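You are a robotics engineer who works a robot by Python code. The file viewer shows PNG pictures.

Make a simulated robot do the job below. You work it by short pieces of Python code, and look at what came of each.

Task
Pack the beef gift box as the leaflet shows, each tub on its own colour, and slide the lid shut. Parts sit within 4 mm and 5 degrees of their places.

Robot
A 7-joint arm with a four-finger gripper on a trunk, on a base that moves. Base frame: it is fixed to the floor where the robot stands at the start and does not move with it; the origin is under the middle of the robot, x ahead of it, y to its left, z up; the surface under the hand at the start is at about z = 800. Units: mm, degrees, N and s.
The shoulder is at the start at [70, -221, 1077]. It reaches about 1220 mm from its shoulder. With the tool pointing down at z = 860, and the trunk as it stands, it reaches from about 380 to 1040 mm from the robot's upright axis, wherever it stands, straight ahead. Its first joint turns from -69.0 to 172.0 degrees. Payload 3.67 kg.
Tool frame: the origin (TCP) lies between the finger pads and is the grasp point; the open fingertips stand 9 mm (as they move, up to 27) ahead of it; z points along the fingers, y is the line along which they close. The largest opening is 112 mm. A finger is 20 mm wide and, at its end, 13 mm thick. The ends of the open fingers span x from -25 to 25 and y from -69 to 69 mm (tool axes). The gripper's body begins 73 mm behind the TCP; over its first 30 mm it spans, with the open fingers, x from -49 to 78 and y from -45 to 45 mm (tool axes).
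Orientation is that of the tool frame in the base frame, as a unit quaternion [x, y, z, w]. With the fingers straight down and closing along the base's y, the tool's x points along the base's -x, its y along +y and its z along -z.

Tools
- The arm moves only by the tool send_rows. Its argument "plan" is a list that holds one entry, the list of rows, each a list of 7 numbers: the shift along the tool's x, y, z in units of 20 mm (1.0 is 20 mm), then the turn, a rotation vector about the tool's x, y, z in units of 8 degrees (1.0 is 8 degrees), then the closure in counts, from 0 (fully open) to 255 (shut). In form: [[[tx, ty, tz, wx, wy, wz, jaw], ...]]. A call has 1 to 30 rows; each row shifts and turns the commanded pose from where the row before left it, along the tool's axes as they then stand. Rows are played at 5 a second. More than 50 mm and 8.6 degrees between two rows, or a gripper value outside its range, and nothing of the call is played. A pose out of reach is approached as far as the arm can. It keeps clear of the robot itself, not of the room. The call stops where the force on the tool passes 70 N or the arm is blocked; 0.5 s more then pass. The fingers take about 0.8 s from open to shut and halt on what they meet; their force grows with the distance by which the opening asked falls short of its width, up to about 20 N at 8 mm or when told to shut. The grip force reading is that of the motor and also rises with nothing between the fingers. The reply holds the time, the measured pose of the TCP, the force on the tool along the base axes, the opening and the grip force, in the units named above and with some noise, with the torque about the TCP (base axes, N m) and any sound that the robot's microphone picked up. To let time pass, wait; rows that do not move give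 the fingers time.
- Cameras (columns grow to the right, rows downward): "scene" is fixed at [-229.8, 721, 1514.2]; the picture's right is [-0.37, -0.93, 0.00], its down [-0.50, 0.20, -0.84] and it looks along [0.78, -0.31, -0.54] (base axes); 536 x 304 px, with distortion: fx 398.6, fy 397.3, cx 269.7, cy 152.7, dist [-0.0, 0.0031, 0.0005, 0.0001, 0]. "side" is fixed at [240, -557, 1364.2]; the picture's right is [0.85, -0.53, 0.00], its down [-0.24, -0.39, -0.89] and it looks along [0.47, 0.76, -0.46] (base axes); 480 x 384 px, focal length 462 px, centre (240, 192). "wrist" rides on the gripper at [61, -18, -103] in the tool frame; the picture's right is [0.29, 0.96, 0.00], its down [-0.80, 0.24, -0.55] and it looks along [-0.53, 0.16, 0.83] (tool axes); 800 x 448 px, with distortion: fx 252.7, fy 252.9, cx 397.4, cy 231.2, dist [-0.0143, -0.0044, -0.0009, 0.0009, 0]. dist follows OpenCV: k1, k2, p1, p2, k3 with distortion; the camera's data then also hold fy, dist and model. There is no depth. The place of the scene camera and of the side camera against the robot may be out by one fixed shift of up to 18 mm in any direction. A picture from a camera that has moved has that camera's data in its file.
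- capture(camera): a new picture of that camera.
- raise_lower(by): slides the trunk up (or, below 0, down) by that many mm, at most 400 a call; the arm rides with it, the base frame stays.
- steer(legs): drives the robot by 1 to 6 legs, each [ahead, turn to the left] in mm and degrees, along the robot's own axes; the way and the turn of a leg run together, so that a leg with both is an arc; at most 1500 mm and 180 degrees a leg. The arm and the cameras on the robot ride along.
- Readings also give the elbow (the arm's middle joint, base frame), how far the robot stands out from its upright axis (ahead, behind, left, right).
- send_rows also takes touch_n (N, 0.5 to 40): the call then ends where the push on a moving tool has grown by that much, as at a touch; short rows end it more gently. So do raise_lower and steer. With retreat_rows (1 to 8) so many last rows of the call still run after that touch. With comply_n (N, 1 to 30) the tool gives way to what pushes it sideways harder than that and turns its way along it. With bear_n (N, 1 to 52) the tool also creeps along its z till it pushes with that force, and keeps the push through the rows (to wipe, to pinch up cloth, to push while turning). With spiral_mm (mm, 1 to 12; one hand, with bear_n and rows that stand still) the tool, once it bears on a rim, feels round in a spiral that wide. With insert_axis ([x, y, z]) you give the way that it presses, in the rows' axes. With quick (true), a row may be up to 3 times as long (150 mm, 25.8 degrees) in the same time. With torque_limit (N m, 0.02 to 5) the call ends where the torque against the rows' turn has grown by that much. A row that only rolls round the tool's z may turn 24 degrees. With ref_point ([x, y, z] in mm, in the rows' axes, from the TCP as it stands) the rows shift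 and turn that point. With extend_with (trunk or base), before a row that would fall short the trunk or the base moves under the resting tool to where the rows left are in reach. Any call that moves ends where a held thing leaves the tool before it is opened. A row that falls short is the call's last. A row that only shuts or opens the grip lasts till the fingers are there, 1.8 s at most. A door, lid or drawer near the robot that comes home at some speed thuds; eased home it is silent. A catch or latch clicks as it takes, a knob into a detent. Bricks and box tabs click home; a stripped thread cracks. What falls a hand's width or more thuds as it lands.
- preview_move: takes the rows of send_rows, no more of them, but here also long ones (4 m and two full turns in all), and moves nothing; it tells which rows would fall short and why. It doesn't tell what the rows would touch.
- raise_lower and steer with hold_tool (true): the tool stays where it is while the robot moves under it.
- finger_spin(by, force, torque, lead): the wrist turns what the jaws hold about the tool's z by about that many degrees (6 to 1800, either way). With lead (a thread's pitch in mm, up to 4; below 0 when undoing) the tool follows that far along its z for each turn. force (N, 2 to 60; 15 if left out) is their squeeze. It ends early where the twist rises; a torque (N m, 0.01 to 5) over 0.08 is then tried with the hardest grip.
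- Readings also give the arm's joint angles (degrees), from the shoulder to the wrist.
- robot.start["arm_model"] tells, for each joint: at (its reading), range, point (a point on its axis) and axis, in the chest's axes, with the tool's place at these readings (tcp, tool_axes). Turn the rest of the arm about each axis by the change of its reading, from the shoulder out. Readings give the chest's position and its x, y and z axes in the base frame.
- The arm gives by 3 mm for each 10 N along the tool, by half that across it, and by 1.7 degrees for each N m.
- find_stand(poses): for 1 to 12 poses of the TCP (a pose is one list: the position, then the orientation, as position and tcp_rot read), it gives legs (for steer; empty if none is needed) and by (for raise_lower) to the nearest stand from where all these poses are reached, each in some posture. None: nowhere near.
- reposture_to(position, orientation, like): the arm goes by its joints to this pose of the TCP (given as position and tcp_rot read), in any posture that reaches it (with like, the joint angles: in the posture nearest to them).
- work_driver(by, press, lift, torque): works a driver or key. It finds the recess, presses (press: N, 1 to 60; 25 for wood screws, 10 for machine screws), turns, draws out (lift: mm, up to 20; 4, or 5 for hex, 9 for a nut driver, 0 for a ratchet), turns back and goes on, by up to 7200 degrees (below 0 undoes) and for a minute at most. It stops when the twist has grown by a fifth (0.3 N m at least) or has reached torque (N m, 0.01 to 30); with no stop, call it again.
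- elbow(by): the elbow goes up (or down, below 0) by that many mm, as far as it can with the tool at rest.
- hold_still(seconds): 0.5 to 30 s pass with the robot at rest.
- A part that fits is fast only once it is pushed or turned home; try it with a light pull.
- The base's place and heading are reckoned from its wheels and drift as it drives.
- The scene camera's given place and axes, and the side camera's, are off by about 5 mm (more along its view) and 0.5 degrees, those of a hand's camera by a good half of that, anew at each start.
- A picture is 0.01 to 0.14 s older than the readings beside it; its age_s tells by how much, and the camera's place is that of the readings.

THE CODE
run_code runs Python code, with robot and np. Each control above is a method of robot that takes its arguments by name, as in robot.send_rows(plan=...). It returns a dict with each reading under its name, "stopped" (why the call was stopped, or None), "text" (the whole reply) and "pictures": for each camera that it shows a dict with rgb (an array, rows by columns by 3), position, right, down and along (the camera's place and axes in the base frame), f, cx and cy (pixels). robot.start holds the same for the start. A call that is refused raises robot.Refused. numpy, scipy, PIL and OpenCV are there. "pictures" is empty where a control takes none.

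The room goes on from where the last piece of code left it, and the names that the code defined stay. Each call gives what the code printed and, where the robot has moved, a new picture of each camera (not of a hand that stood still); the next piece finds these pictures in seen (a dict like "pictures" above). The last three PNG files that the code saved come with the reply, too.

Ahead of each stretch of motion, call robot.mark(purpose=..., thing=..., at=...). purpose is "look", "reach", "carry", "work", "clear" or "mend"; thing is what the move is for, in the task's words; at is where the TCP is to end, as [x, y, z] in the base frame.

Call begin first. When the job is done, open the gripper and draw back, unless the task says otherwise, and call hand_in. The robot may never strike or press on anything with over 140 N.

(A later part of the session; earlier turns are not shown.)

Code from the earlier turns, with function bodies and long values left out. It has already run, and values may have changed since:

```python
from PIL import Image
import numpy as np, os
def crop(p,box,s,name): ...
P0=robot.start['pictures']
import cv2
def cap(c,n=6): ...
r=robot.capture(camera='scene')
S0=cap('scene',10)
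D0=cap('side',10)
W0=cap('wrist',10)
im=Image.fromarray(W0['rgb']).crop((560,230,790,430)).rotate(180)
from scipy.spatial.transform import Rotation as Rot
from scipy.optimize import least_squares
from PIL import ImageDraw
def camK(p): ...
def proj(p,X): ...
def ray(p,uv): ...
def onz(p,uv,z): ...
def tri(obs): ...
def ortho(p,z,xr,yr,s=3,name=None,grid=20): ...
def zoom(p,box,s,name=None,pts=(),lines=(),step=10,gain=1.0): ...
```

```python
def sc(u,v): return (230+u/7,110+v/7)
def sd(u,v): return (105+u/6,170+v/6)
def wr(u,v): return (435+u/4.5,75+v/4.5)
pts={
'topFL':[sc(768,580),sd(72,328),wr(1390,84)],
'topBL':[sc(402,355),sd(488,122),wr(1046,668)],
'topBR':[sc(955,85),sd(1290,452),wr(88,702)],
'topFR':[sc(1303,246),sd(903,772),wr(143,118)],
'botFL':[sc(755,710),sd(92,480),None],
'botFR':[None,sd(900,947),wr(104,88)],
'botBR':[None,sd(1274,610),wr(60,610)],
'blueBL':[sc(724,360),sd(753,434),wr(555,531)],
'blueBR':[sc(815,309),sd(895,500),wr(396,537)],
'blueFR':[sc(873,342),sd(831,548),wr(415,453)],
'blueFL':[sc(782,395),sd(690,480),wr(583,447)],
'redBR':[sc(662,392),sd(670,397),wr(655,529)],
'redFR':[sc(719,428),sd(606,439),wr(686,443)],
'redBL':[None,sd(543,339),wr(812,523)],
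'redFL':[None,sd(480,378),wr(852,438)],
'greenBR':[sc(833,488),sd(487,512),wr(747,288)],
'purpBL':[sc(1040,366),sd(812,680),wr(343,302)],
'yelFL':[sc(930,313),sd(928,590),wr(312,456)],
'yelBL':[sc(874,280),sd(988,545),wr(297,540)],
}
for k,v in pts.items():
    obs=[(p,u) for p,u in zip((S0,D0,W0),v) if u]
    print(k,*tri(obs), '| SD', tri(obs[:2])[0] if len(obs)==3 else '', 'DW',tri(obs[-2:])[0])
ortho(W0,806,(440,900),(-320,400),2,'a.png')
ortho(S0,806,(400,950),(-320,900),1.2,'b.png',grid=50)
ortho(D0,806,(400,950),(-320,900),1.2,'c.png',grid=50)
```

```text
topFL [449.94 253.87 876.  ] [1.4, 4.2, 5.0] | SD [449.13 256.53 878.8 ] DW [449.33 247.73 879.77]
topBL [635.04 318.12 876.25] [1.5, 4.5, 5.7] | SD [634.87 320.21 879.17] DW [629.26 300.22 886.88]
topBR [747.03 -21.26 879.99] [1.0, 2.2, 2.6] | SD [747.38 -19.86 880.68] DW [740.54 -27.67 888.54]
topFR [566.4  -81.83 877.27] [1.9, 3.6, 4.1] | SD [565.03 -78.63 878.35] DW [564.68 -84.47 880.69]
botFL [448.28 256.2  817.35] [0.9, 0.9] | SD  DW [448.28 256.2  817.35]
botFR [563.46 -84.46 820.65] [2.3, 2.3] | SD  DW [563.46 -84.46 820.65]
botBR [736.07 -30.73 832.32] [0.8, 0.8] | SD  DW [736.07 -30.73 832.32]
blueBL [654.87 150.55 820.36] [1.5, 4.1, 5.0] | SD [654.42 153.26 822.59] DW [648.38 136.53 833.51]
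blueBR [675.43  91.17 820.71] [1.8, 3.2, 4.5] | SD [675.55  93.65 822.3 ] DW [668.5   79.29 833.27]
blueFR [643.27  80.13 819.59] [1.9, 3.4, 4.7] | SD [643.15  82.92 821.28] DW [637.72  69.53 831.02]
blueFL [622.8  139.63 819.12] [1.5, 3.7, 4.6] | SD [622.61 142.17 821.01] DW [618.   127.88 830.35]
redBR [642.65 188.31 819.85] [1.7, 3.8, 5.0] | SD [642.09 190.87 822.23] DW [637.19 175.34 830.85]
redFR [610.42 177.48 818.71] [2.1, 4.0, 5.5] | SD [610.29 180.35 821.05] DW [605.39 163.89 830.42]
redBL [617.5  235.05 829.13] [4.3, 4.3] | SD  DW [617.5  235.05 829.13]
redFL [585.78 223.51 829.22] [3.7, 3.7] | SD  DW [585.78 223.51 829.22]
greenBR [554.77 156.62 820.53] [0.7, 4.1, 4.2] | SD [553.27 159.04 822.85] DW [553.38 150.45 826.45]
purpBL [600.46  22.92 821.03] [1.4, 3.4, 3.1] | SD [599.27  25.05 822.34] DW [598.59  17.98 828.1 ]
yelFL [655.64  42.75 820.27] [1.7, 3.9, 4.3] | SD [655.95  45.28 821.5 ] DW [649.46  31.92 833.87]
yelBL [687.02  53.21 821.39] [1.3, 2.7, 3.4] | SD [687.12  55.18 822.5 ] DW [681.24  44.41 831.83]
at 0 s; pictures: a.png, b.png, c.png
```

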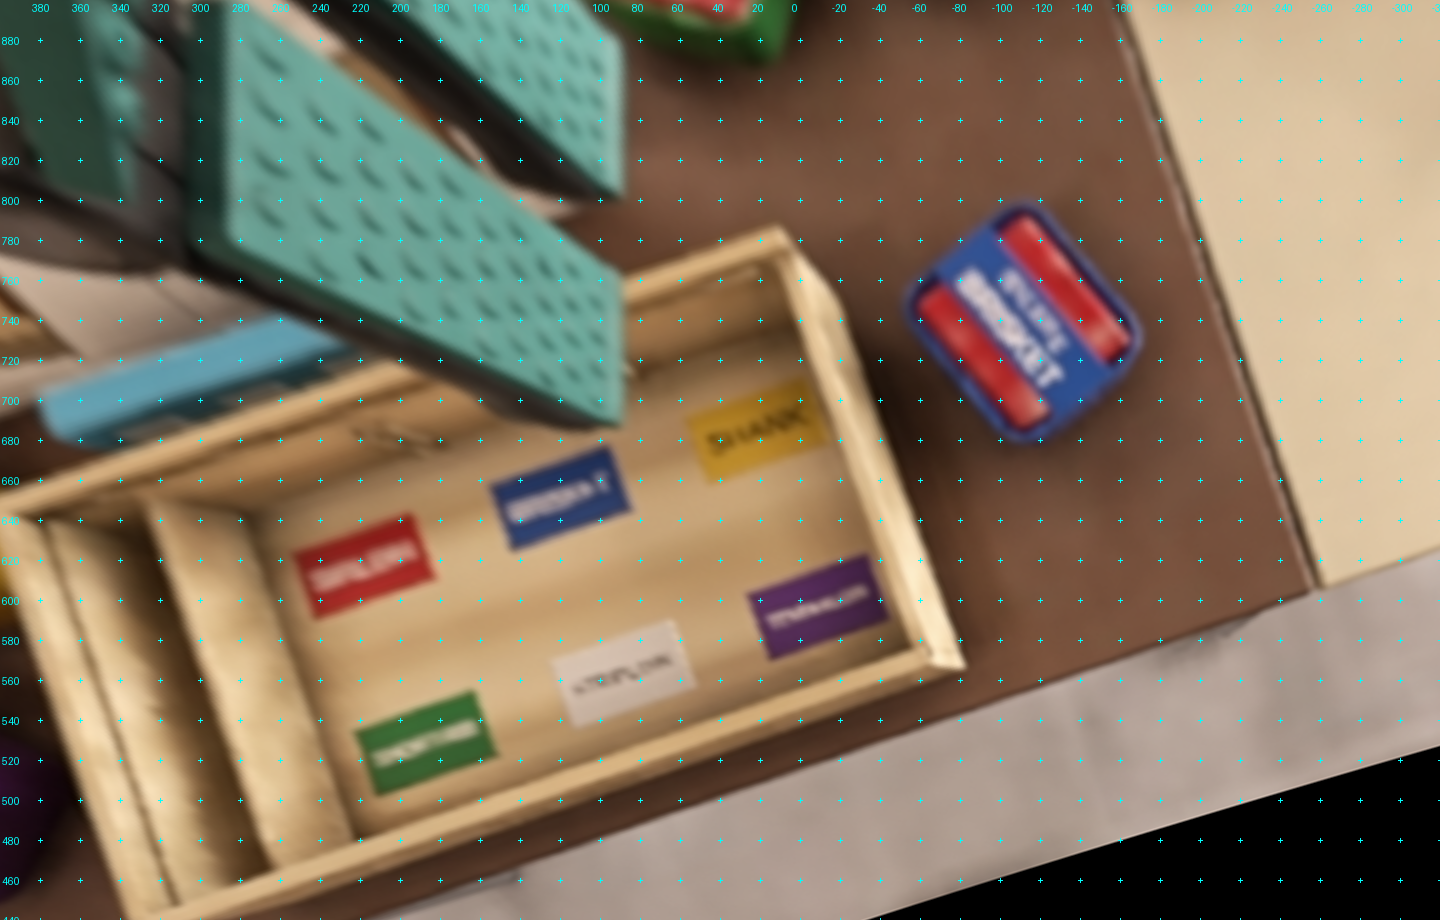

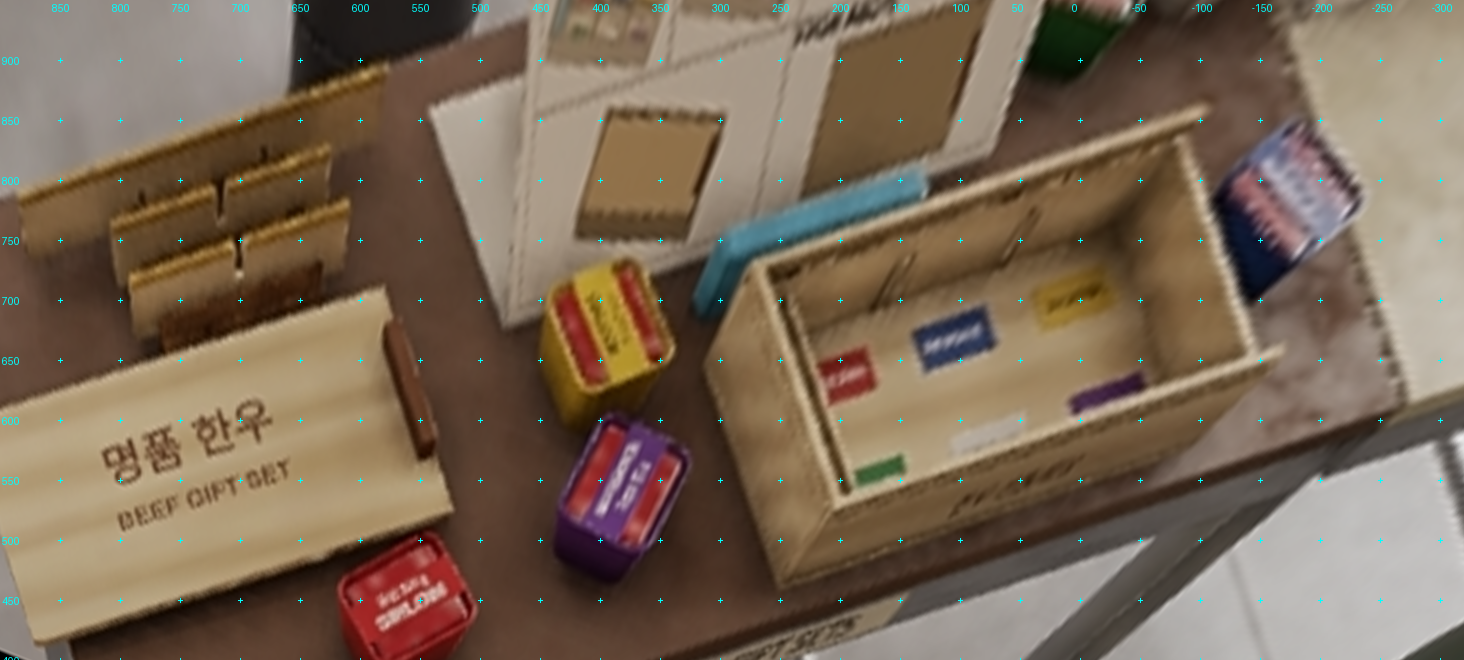

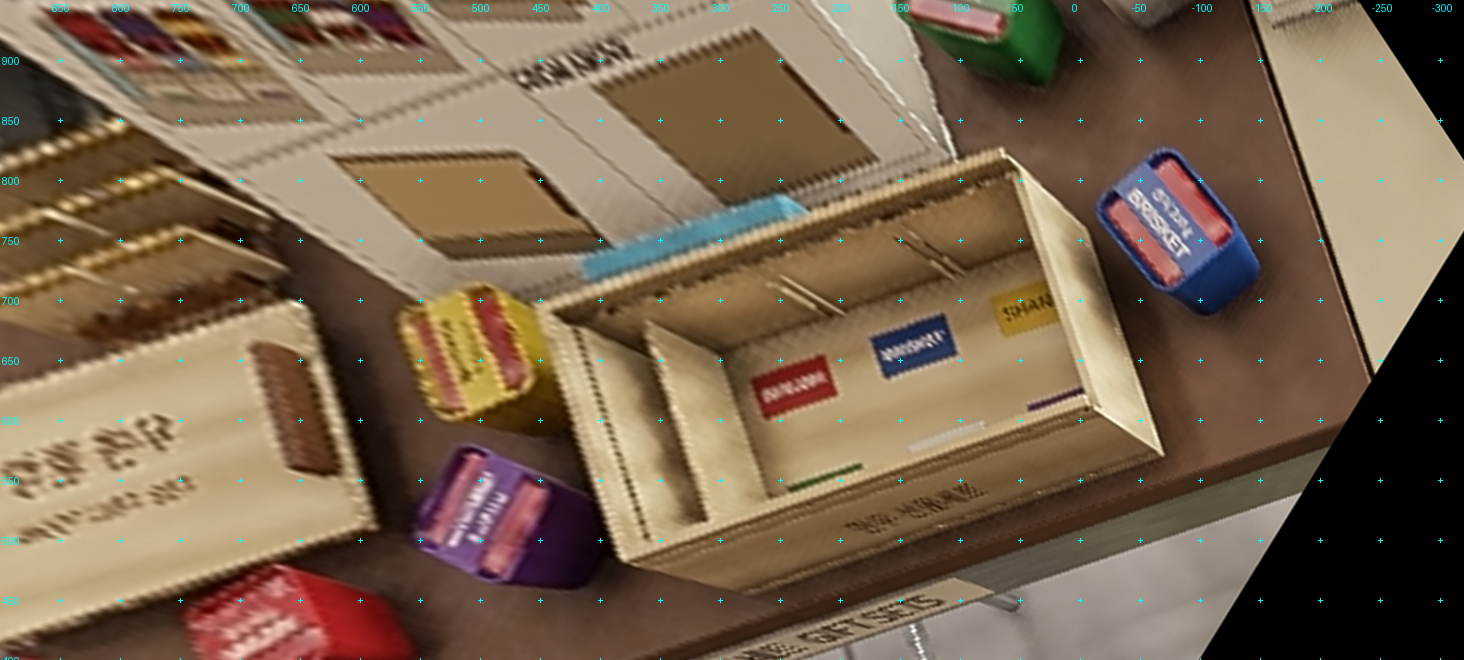

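```python
zoom(S0,(55,145,255,304),7,'a.png',gain=1.2)
zoom(D0,(25,115,195,225),8,'b.png')
zoom(D0,(265,80,445,270),6,'c.png')
```

```text
at 0 s; pictures: a.png, b.png, c.png
```

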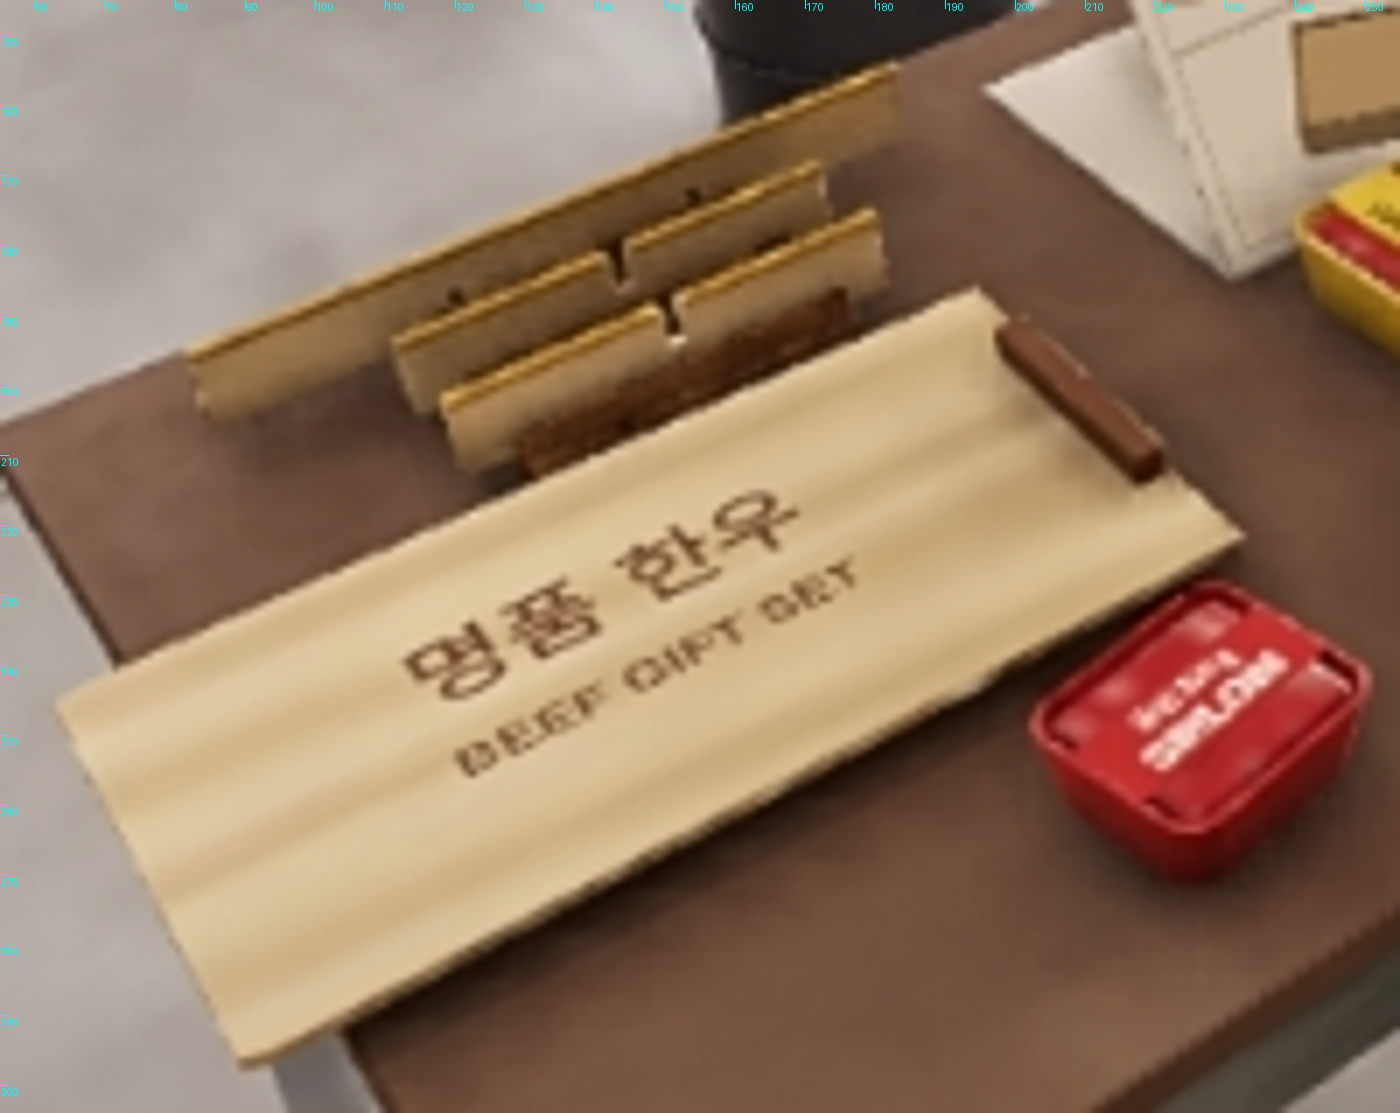

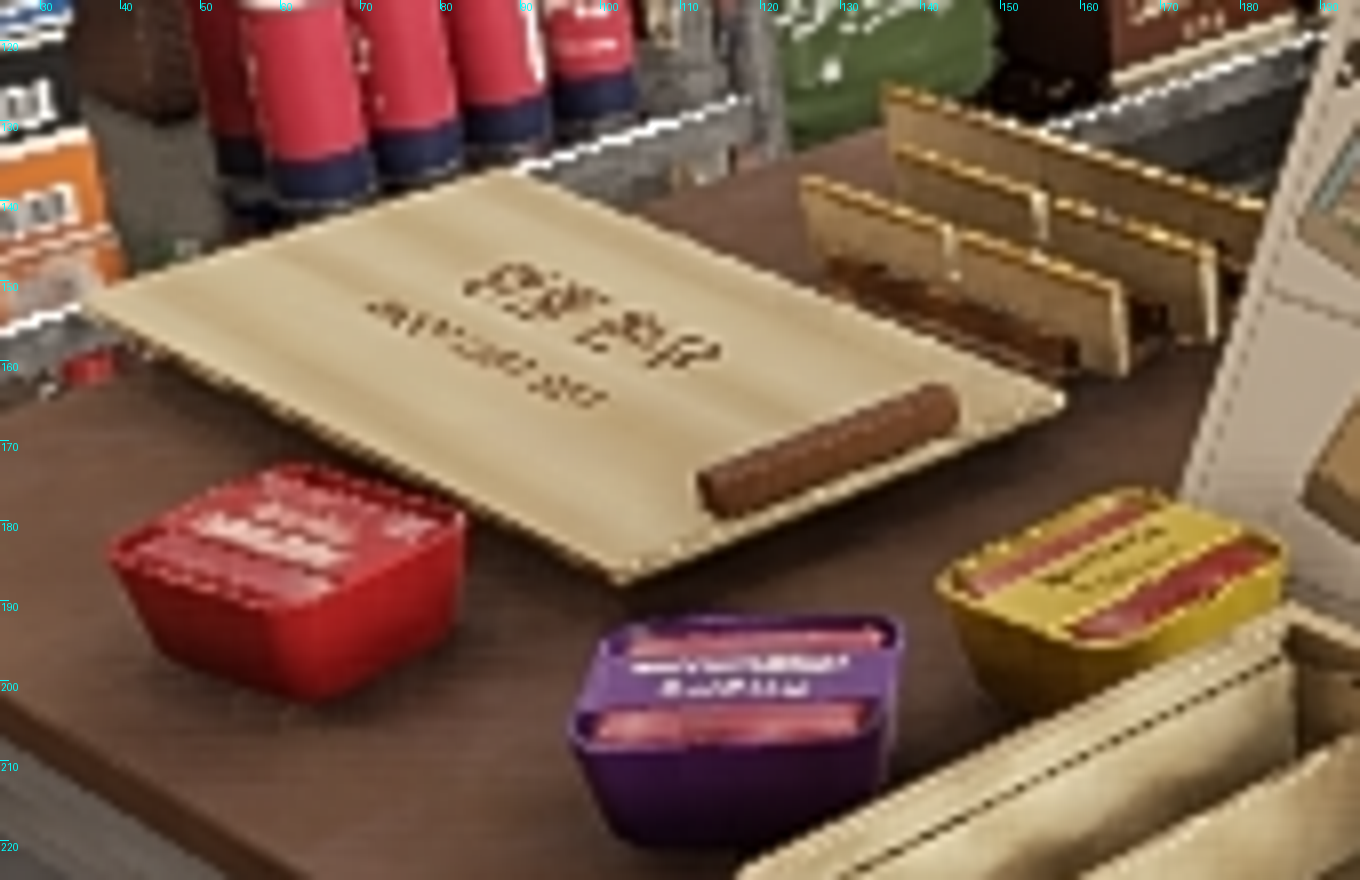

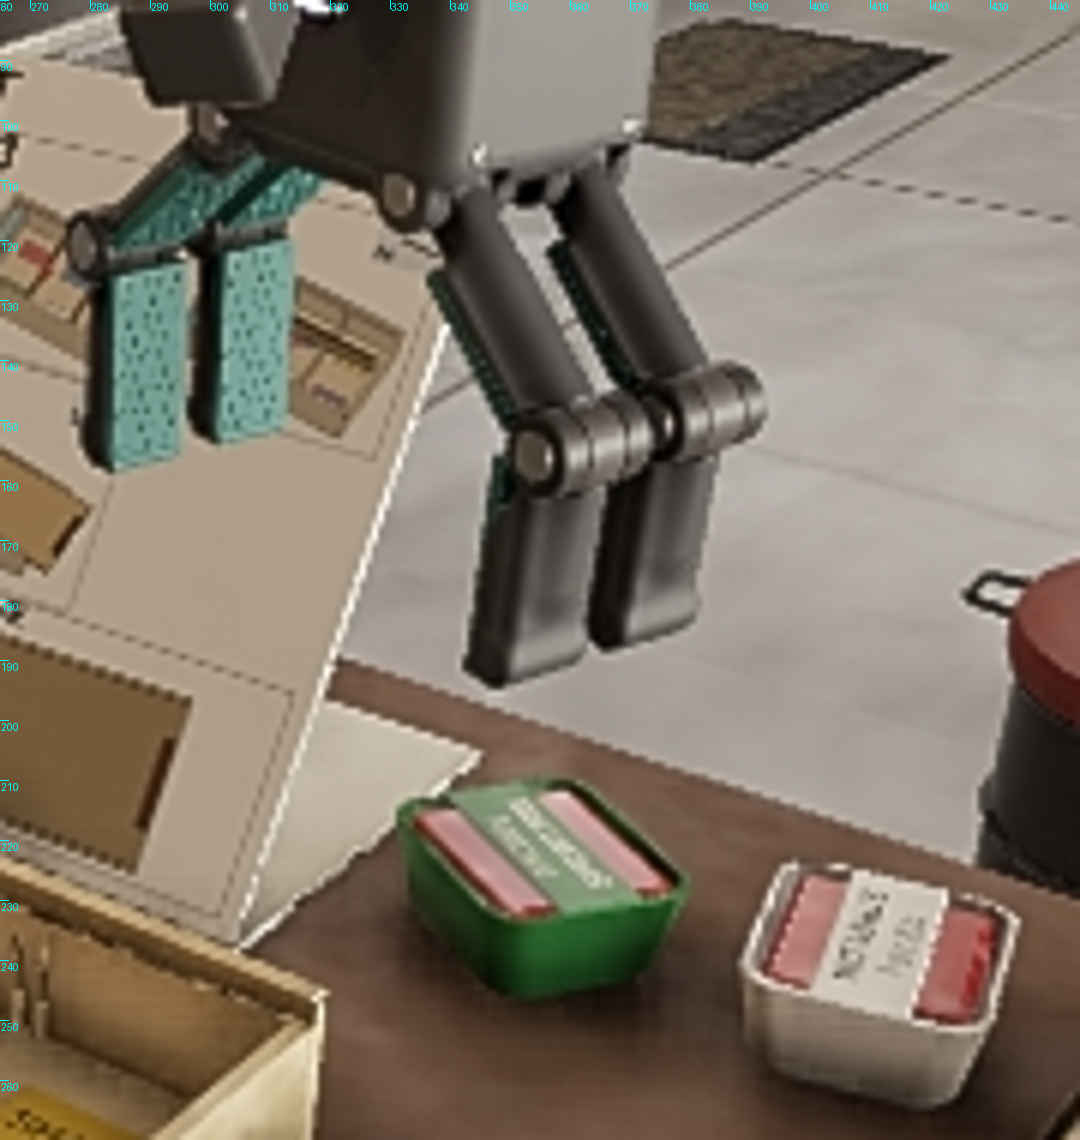

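```python
def pose(r): return np.array(r['position'],float),Rot.from_quat(r['tcp_rot'])
p0,R0=pose(robot.start)
tips=[p0+R0.apply([x,y,9]) for y in (56,-56) for x in (25,5,-5,-25)]
print(proj(W0,tips)); print(proj(D0,tips))
zoom(W0,(440,180,620,360),7,'a.png',pts=tips)
zoom(W0,(150,100,330,280),7,'b.png',pts=tips)
zoom(W0,(660,110,800,330),6,'c.png')
```

```text
[[522.58 198.61]
 [501.88 231.24]
 [492.67 245.71]
 [476.18 271.57]
 [287.68 128.74]
 [284.98 172.66]
 [283.85 191.78]
 [281.92 225.44]]
[[284.36 167.45]
 [296.12 164.32]
 [301.87 162.78]
 [313.13 159.79]
 [341.82 200.8 ]
 [354.43 196.62]
 [360.57 194.58]
 [372.54 190.6 ]]
at 0 s; pictures: a.png, b.png, c.png
```

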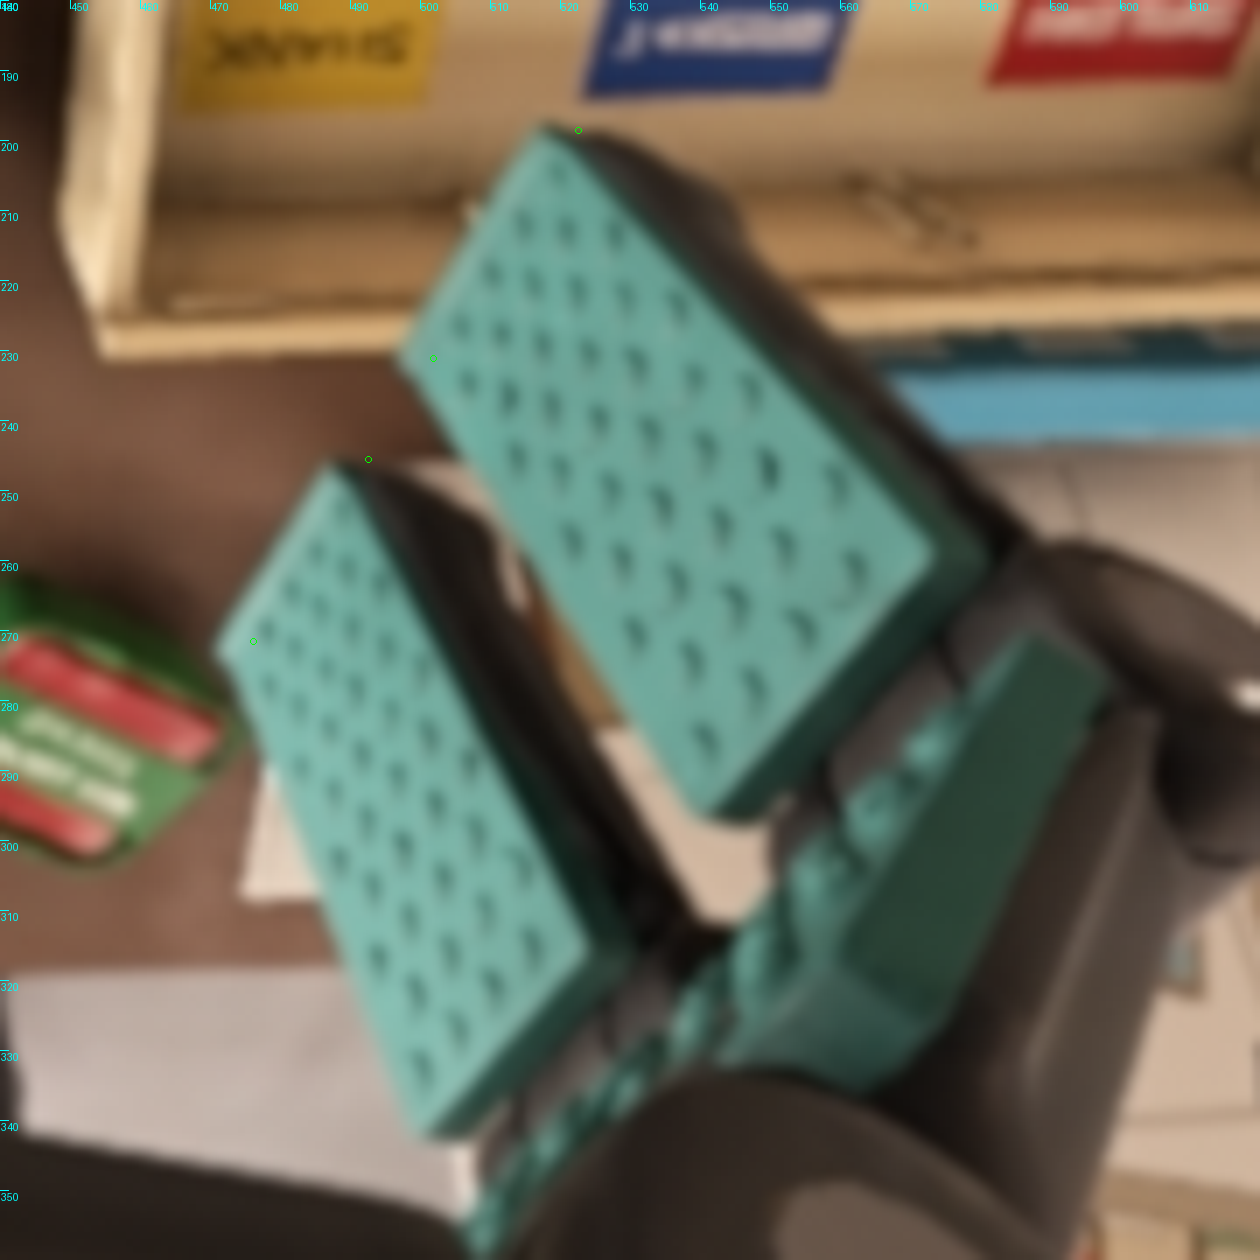

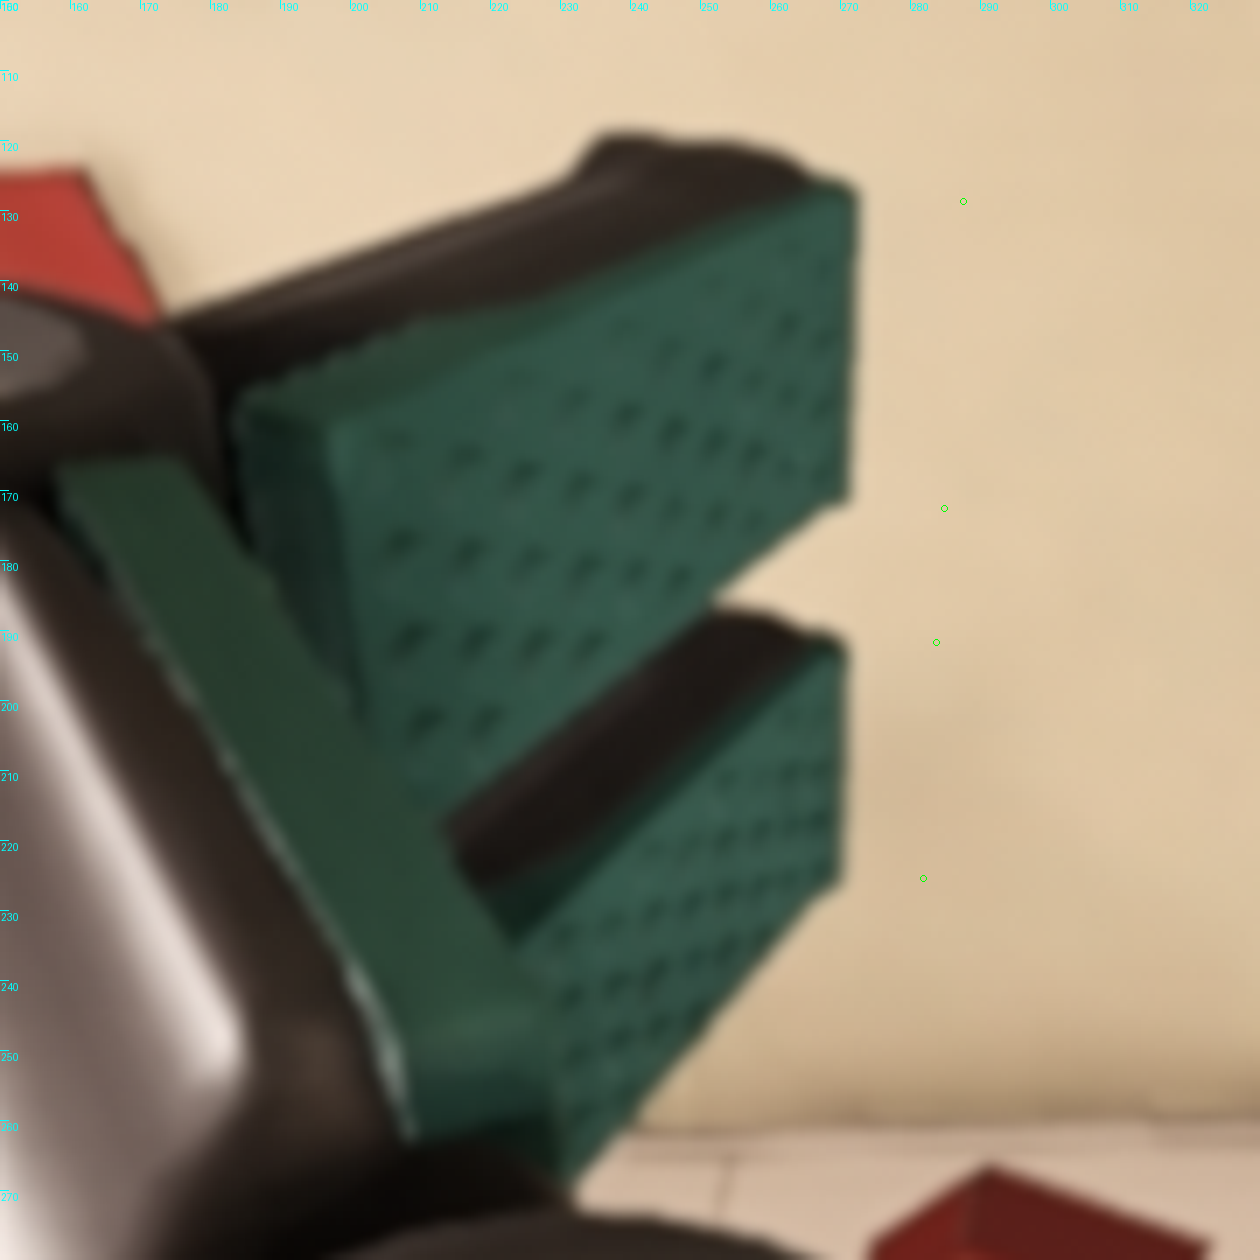

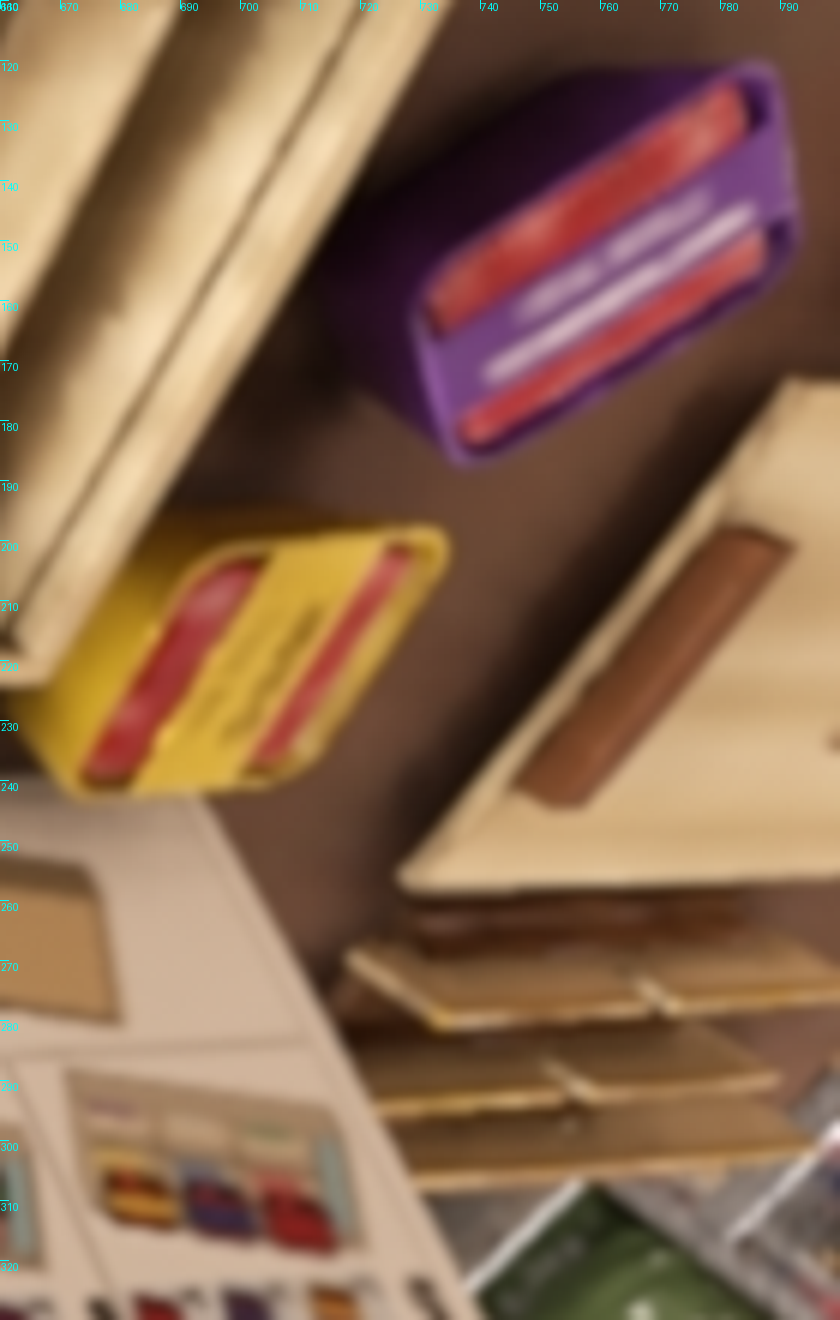

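```python
def adj(p,dt,dr):
    q=dict(p); R=Rot.from_rotvec(np.radians(dr))
    M=np.array([p['right'],p['down'],p['along']]); U,_,Vt=np.linalg.svd(M); M=U@Vt
    q['right'],q['down'],q['along']=R.apply(M); q['position']=np.array(p['position'])+dt
    return q
def s2(u,v): return (55+u/7,145+v/7)
def d2(u,v): return (25+u/8,115+v/8)
def w2(u,v): return (660+u/6,110+v/6)
def d3(u,v): return (265+u/6,80+v/6)
pts.update({
'lidBR':[s2(977,286),d2(1068,396),w2(398,884)],
'lidFR':[s2(1246,534),d2(620,578),w2(790,378)],
'lidFL':[s2(243,1058),d2(78,303),None],
'lidBL':[s2(54,700),d2(512,166),None],
'c1TR':[s2(876,209),d2(1120,283),w2(440,1024)],
'c1TL':[s2(441,397),d2(803,177),None],
'c1BR':[s2(888,285),d2(1124,376),w2(347,958)],
'c1slot':[s2(666,300),d2(948,228),w2(668,1008)],
'c2TR':[s2(822,162),d2(1210,245),None],
'c2TL':[s2(391,343),d2(890,143),w2(778,1080)],
'c2slot':[s2(615,245),d2(1040,195),w2(584,1097)],
'LTL':[s2(188,352),d2(886,88),w2(825,1157)],
'leafBR':[sc(692,182),d3(240,948),None],
'leafTL':[(190+38/9,50+318/9),(165+325/8,70+55/8),(790-90/6,430-143/6)],
'leafBack':[None,d3(481,753),(440+240/7,180+899/7)],
})
fingW=[(440+541/7,180+122/7),(440+396/7,180+358/7),(440+331/7,180+462/7),(440+214/7,180+652/7),
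       (150+859/7,100+191/7),(150+850/7,100+500/7),(150+848/7,100+647/7),(150+842/7,100+880/7)]
fingD={0:d3(113,471),1:d3(181,458),2:d3(217,443),3:d3(288,429),4:d3(464,668)}
names=list(pts)
X0=np.array([tri([(p,u) for p,u in zip((S0,D0,W0),pts[k]) if u])[0] for k in names])
flat=[i for i,k in enumerate(names) if k[:3] in('blu','red','gre','pur','yel')]
topi=[i for i,k in enumerate(names) if k[:3]=='top']
def unpack(x):
    sh=x[:3]
    return adj(S0,sh+x[3:6],x[6:9]),adj(D0,sh+x[9:12],x[12:15]),adj(W0,x[15:18],x[18:21]),x[21:24],x[24:].reshape(-1,3)
def res(x):
    S,D,W,f,X=unpack(x); r=[x[:3]/10,x[3:6]/4,x[6:9]/.4,x[9:12]/4,x[12:15]/.4,x[15:18]/3,x[18:21]/.3,f/np.array([.5,.7,1])]
    for k,Xi in zip(names,X):
        for p,u in zip((S,D,W),pts[k]):
            if u: r.append((proj(p,Xi)-u)/0.5)
    T=[p0+R0.apply([xx+np.sign(xx)*f[0]*(1 if abs(xx)>10 else -1),y+np.sign(y)*f[1],9+f[2]]) for y in (56,-56) for xx in (25,5,-5,-25)]
    r.append(((proj(W,T)-fingW)/0.7).ravel())
    for i,u in fingD.items(): r.append((proj(D,T[i])-u)/0.6)
    r.append((X[flat,2]-X[flat,2].mean())/.2); r.append((X[topi,2]-X[topi,2].mean())/.3)
    return np.concatenate(r)
sol=least_squares(res,np.r_[np.zeros(24),X0.ravel()],loss='soft_l1')
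print(sol.x[:24].reshape(-1,3),sol.cost)
S,D,W,f,X=unpack(sol.x)
for k,Xi in zip(names,X): print(k,Xi,[np.round(proj(p,Xi)-u,1).tolist() for p,u in zip((S,D,W),pts[k]) if u])
print(proj(W,tips)-fingW)
```

```text
[[  1.1    1.   -10.37]
 [ -1.14  -0.03  -0.46]
 [  0.18  -0.04   0.08]
 [  1.34   0.19  -0.71]
 [ -0.14   0.13  -0.01]
 [  0.41   5.57  -2.64]
 [ -0.18   0.06  -0.41]
 [ -0.14   0.04  -0.31]] 30.271660836976267
topFL [451.52 259.68 864.7 ] [[-0.2, 0.1], [-0.2, -0.3], [-0.3, -0.2]]
topBL [637.93 322.81 864.65] [[0.0, -0.0], [-0.1, 0.0], [-0.0, 0.1]]
topBR [752.89 -15.95 864.69] [[-0.8, 0.1], [-0.1, -0.1], [-0.2, -0.2]]
topFR [568.13 -78.68 864.57] [[0.8, -0.0], [1.1, -0.4], [0.3, -0.2]]
botFL [450.9  258.63 802.74] [[-0.0, -0.1], [-0.0, 0.0]]
botFR [566.2  -78.42 802.65] [[-0.0, -0.0], [-0.0, 0.0]]
botBR [746.98 -19.9  807.98] [[-0.7, 0.0], [-0.4, 0.3]]
blueBL [658.01 155.62 807.08] [[-0.1, 0.1], [0.1, 0.3], [0.1, 0.1]]
blueBR [678.63  96.05 807.07] [[0.1, 0.2], [-0.1, 0.1], [-0.1, 0.2]]
blueFR [645.7   84.32 807.05] [[0.4, -0.0], [-0.0, -0.1], [0.1, 0.2]]
blueFL [625.16 144.22 807.05] [[0.2, -0.2], [-0.2, -0.2], [-0.1, 0.1]]
redBR [645.6  193.33 807.07] [[0.0, 0.2], [0.2, -0.1], [0.0, -0.1]]
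redFR [612.53 181.61 807.05] [[0.6, -0.1], [-0.1, -0.1], [0.1, 0.2]]
redBL [625.03 252.65 807.06] [[0.5, 0.0], [0.2, -0.1]]
redFL [591.97 241.38 807.07] [[-0.1, -0.0], [-0.1, 0.0]]
greenBR [557.48 163.04 807.08] [[-0.8, 0.1], [0.1, -0.0], [-0.1, -0.3]]
purpBL [603.52  28.4  807.07] [[-0.7, -0.3], [-0.1, 0.1], [-0.1, -0.2]]
yelFL [658.48  47.27 807.07] [[0.1, -0.3], [-0.6, 0.4], [-0.1, 0.4]]
yelBL [690.78  58.31 807.08] [[-0.3, 0.1], [-0.2, -0.0], [-0.3, -0.0]]
lidBR [677.53 588.87 819.8 ] [[0.2, 0.5], [0.2, 0.4], [0.2, 0.5]]
lidFR [498.38 531.63 819.45] [[0.4, 0.4], [-0.0, 0.4], [0.2, 0.9]]
lidFL [394.58 869.34 820.17] [[0.0, 0.1], [0.1, -0.1]]
lidBL [572.5  926.05 819.71] [[-0.1, -0.4], [-0.2, 0.6]]
c1TR [712.36 620.18 845.24] [[-0.0, -0.1], [-0.0, 0.2], [0.0, 0.0]]
c1TL [653.43 791.47 844.79] [[0.1, 0.2], [0.1, -0.3]]
c1BR [711.23 620.52 809.37] [[-0.2, -0.6], [-0.0, -0.0], [-0.1, -0.5]]
c1slot [681.34 706.91 845.26] [[0.0, 0.2], [0.4, -0.1], [0.1, -0.0]]
c2TR [754.3  634.44 846.01] [[-0.1, -0.4], [-0.1, 0.4]]
c2TL [695.42 806.9  844.17] [[-0.0, 0.1], [0.3, 0.3], [0.2, 0.1]]
c2slot [723.99 720.76 845.67] [[0.1, 0.3], [0.3, -0.2], [0.1, 0.0]]
LTL [718.25 878.   845.73] [[-0.1, -0.4], [-0.3, -0.8], [-0.3, -0.7]]
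leafBR [806.7   89.31 804.57] [[0.0, 0.0], [0.0, -0.0]]
leafTL [ 806.86  534.94 1065.37] [[0.1, 0.0], [-0.8, -0.4], [-0.3, 0.0]]
leafBack [981.23 149.18 806.53] [[0.4, -0.1], [0.3, -0.3]]
[[-0.44 -0.28]
 [-0.3  -0.23]
 [-0.13 -0.18]
 [ 0.31 -0.75]
 [ 0.3  -0.81]
 [ 0.47  0.36]
 [ 0.32 -0.98]
 [ 0.5   0.25]]
at 0 s; pictures: none, as the robot has not moved
```

```python
camx=sol.x[:24].copy()
TH=np.radians(18.9); O=np.array([602.6,122.0,0])
RB=Rot.from_rotvec([0,0,TH])
def B2W(q): return O+RB.apply(np.asarray(q,float))
def W2B(q): return RB.inv().apply(np.asarray(q,float)-O)
def sample(p,X):
    uv=(proj(p,X)-0.5).astype(np.float32)
    return cv2.remap(p['rgb'],uv[...,0],uv[...,1],cv2.INTER_CUBIC)
def orthoB(p,z,ar,br,s=3,name=None,grid=20,gain=1,lines=()):
    H=int((ar[1]-ar[0])*s);Wd=int((br[1]-br[0])*s)
    a=ar[1]-(np.arange(H)+.5)/s; b=br[1]-(np.arange(Wd)+.5)/s
    A,Bb=np.meshgrid(a,b,indexing='ij')
    X=B2W(np.stack([A,Bb,np.full_like(A,z)],-1).reshape(-1,3)).reshape(H,Wd,3)
    im=Image.fromarray(np.clip(sample(p,X)*float(gain),0,255).astype(np.uint8)); d=ImageDraw.Draw(im)
    if grid:
        gx=np.arange(np.ceil(ar[0]/grid)*grid,ar[1],grid); gy=np.arange(np.ceil(br[0]/grid)*grid,br[1],grid)
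        for x in gx:
            d.text((2,(ar[1]-x)*s-5),str(int(x)),fill=(0,255,255))
            for y in gy:
                u,v=(br[1]-y)*s,(ar[1]-x)*s; d.line([u-2,v,u+2,v],fill=(0,255,255)); d.line([u,v-2,u,v+2],fill=(0,255,255))
        for y in gy: d.text(((br[1]-y)*s-8,2),str(int(y)),fill=(0,255,255))
    for L in lines: d.line([((br[1]-q[1])*s,(ar[1]-q[0])*s) for q in L],fill=(0,255,0))
    if name: im.save(name)
    return im
def stack(ims,name,h=True):
    Wd=sum(i.width for i in ims) if h else max(i.width for i in ims); H=max(i.height for i in ims) if h else sum(i.height for i in ims)
    o=Image.new('RGB',(Wd,H)); c=0
    for i in ims:
        o.paste(i,(c,0) if h else (0,c)); c+=i.width if h else i.height
    o.save(name); return o
for k,Xi in zip(names,X): print(k,W2B(Xi))
def T3(*o): 
    Xx,e=tri([(p,u) for p,u in zip((S,D,W),o) if u]); return W2B(Xx),e
print('part top back',T3(None,sd(557,217),wr(905,622)))
print('part bottom back',W2B(onz(D,sd(562,298),807)),W2B(onz(W,wr(828,578),807)))
print('ice',T3(sc(600,215),sd(918,264),None),T3(sc(330,345),sd(597,137),wr(910,750)))
stack([orthoB(p,845,(-130,180),(180,500),1.6,gain=1.2) for p in (S,D,W)],'a.png')
stack([orthoB(p,845,(-20,360),(-340,-100),2,gain=1.2) for p in (S,D,W)],'b.png')
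stack([orthoB(p,807,(-120,160),(-200,200),2.6) for p in (D,W)],'c.png',h=False)
```

```text
topFL [-98.34 179.2  864.7 ]
topBL [ 98.47 178.54 864.65]
topBR [  97.5  -179.19  864.69]
topFR [ -97.62 -178.69  864.57]
botFL [-99.26 178.4  802.74]
botFR [ -99.35 -177.82  802.65]
botBR [  90.63 -181.02  807.98]
blueBL [ 63.31  13.85 807.08]
blueBR [ 63.52 -49.18 807.07]
blueFR [ 28.57 -49.61 807.05]
blueFL [ 28.55  13.71 807.05]
redBR [ 63.78  53.55 807.07]
redFR [ 28.7   53.18 807.05]
redBL [ 63.54 116.35 807.06]
redFL [ 28.61 116.38 807.07]
greenBR [-29.39  53.44 807.08]
purpBL [-29.45 -88.85 807.07]
yelFL [ 28.66 -88.8  807.07]
yelBL [ 62.79 -88.82 807.08]
lidBR [222.11 417.43 819.8 ]
lidFR [ 34.09 421.31 819.45]
lidFL [ 45.27 774.43 820.17]
lidBL [231.97 770.45 819.71]
c1TR [265.21 435.77 845.24]
c1TL [264.94 616.92 844.79]
c1BR [264.25 436.45 809.37]
c1slot [263.96 527.87 845.26]
c2TR [309.51 435.68 846.01]
c2TL [309.66 617.91 844.17]
c2slot [308.79 527.16 845.67]
LTL [354.3  677.77 845.73]
leafBR [182.5  -97.04 804.57]
leafTL [ 327.    324.51 1065.37]
leafBack [367.02 -96.93 806.53]
part top back (array([ 88.6 , 134.34, 843.74]), [1.6, 1.6])
part bottom back [ 89.3 132.9 807. ] [ 88.87 133.35 807.  ]
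ice (array([149.07,   6.74, 841.54]), [0.1, 0.1]) (array([151.86, 171.22, 839.97]), [0.6, 0.7, 1.3])
at 0 s; pictures: a.png, b.png, c.png
```

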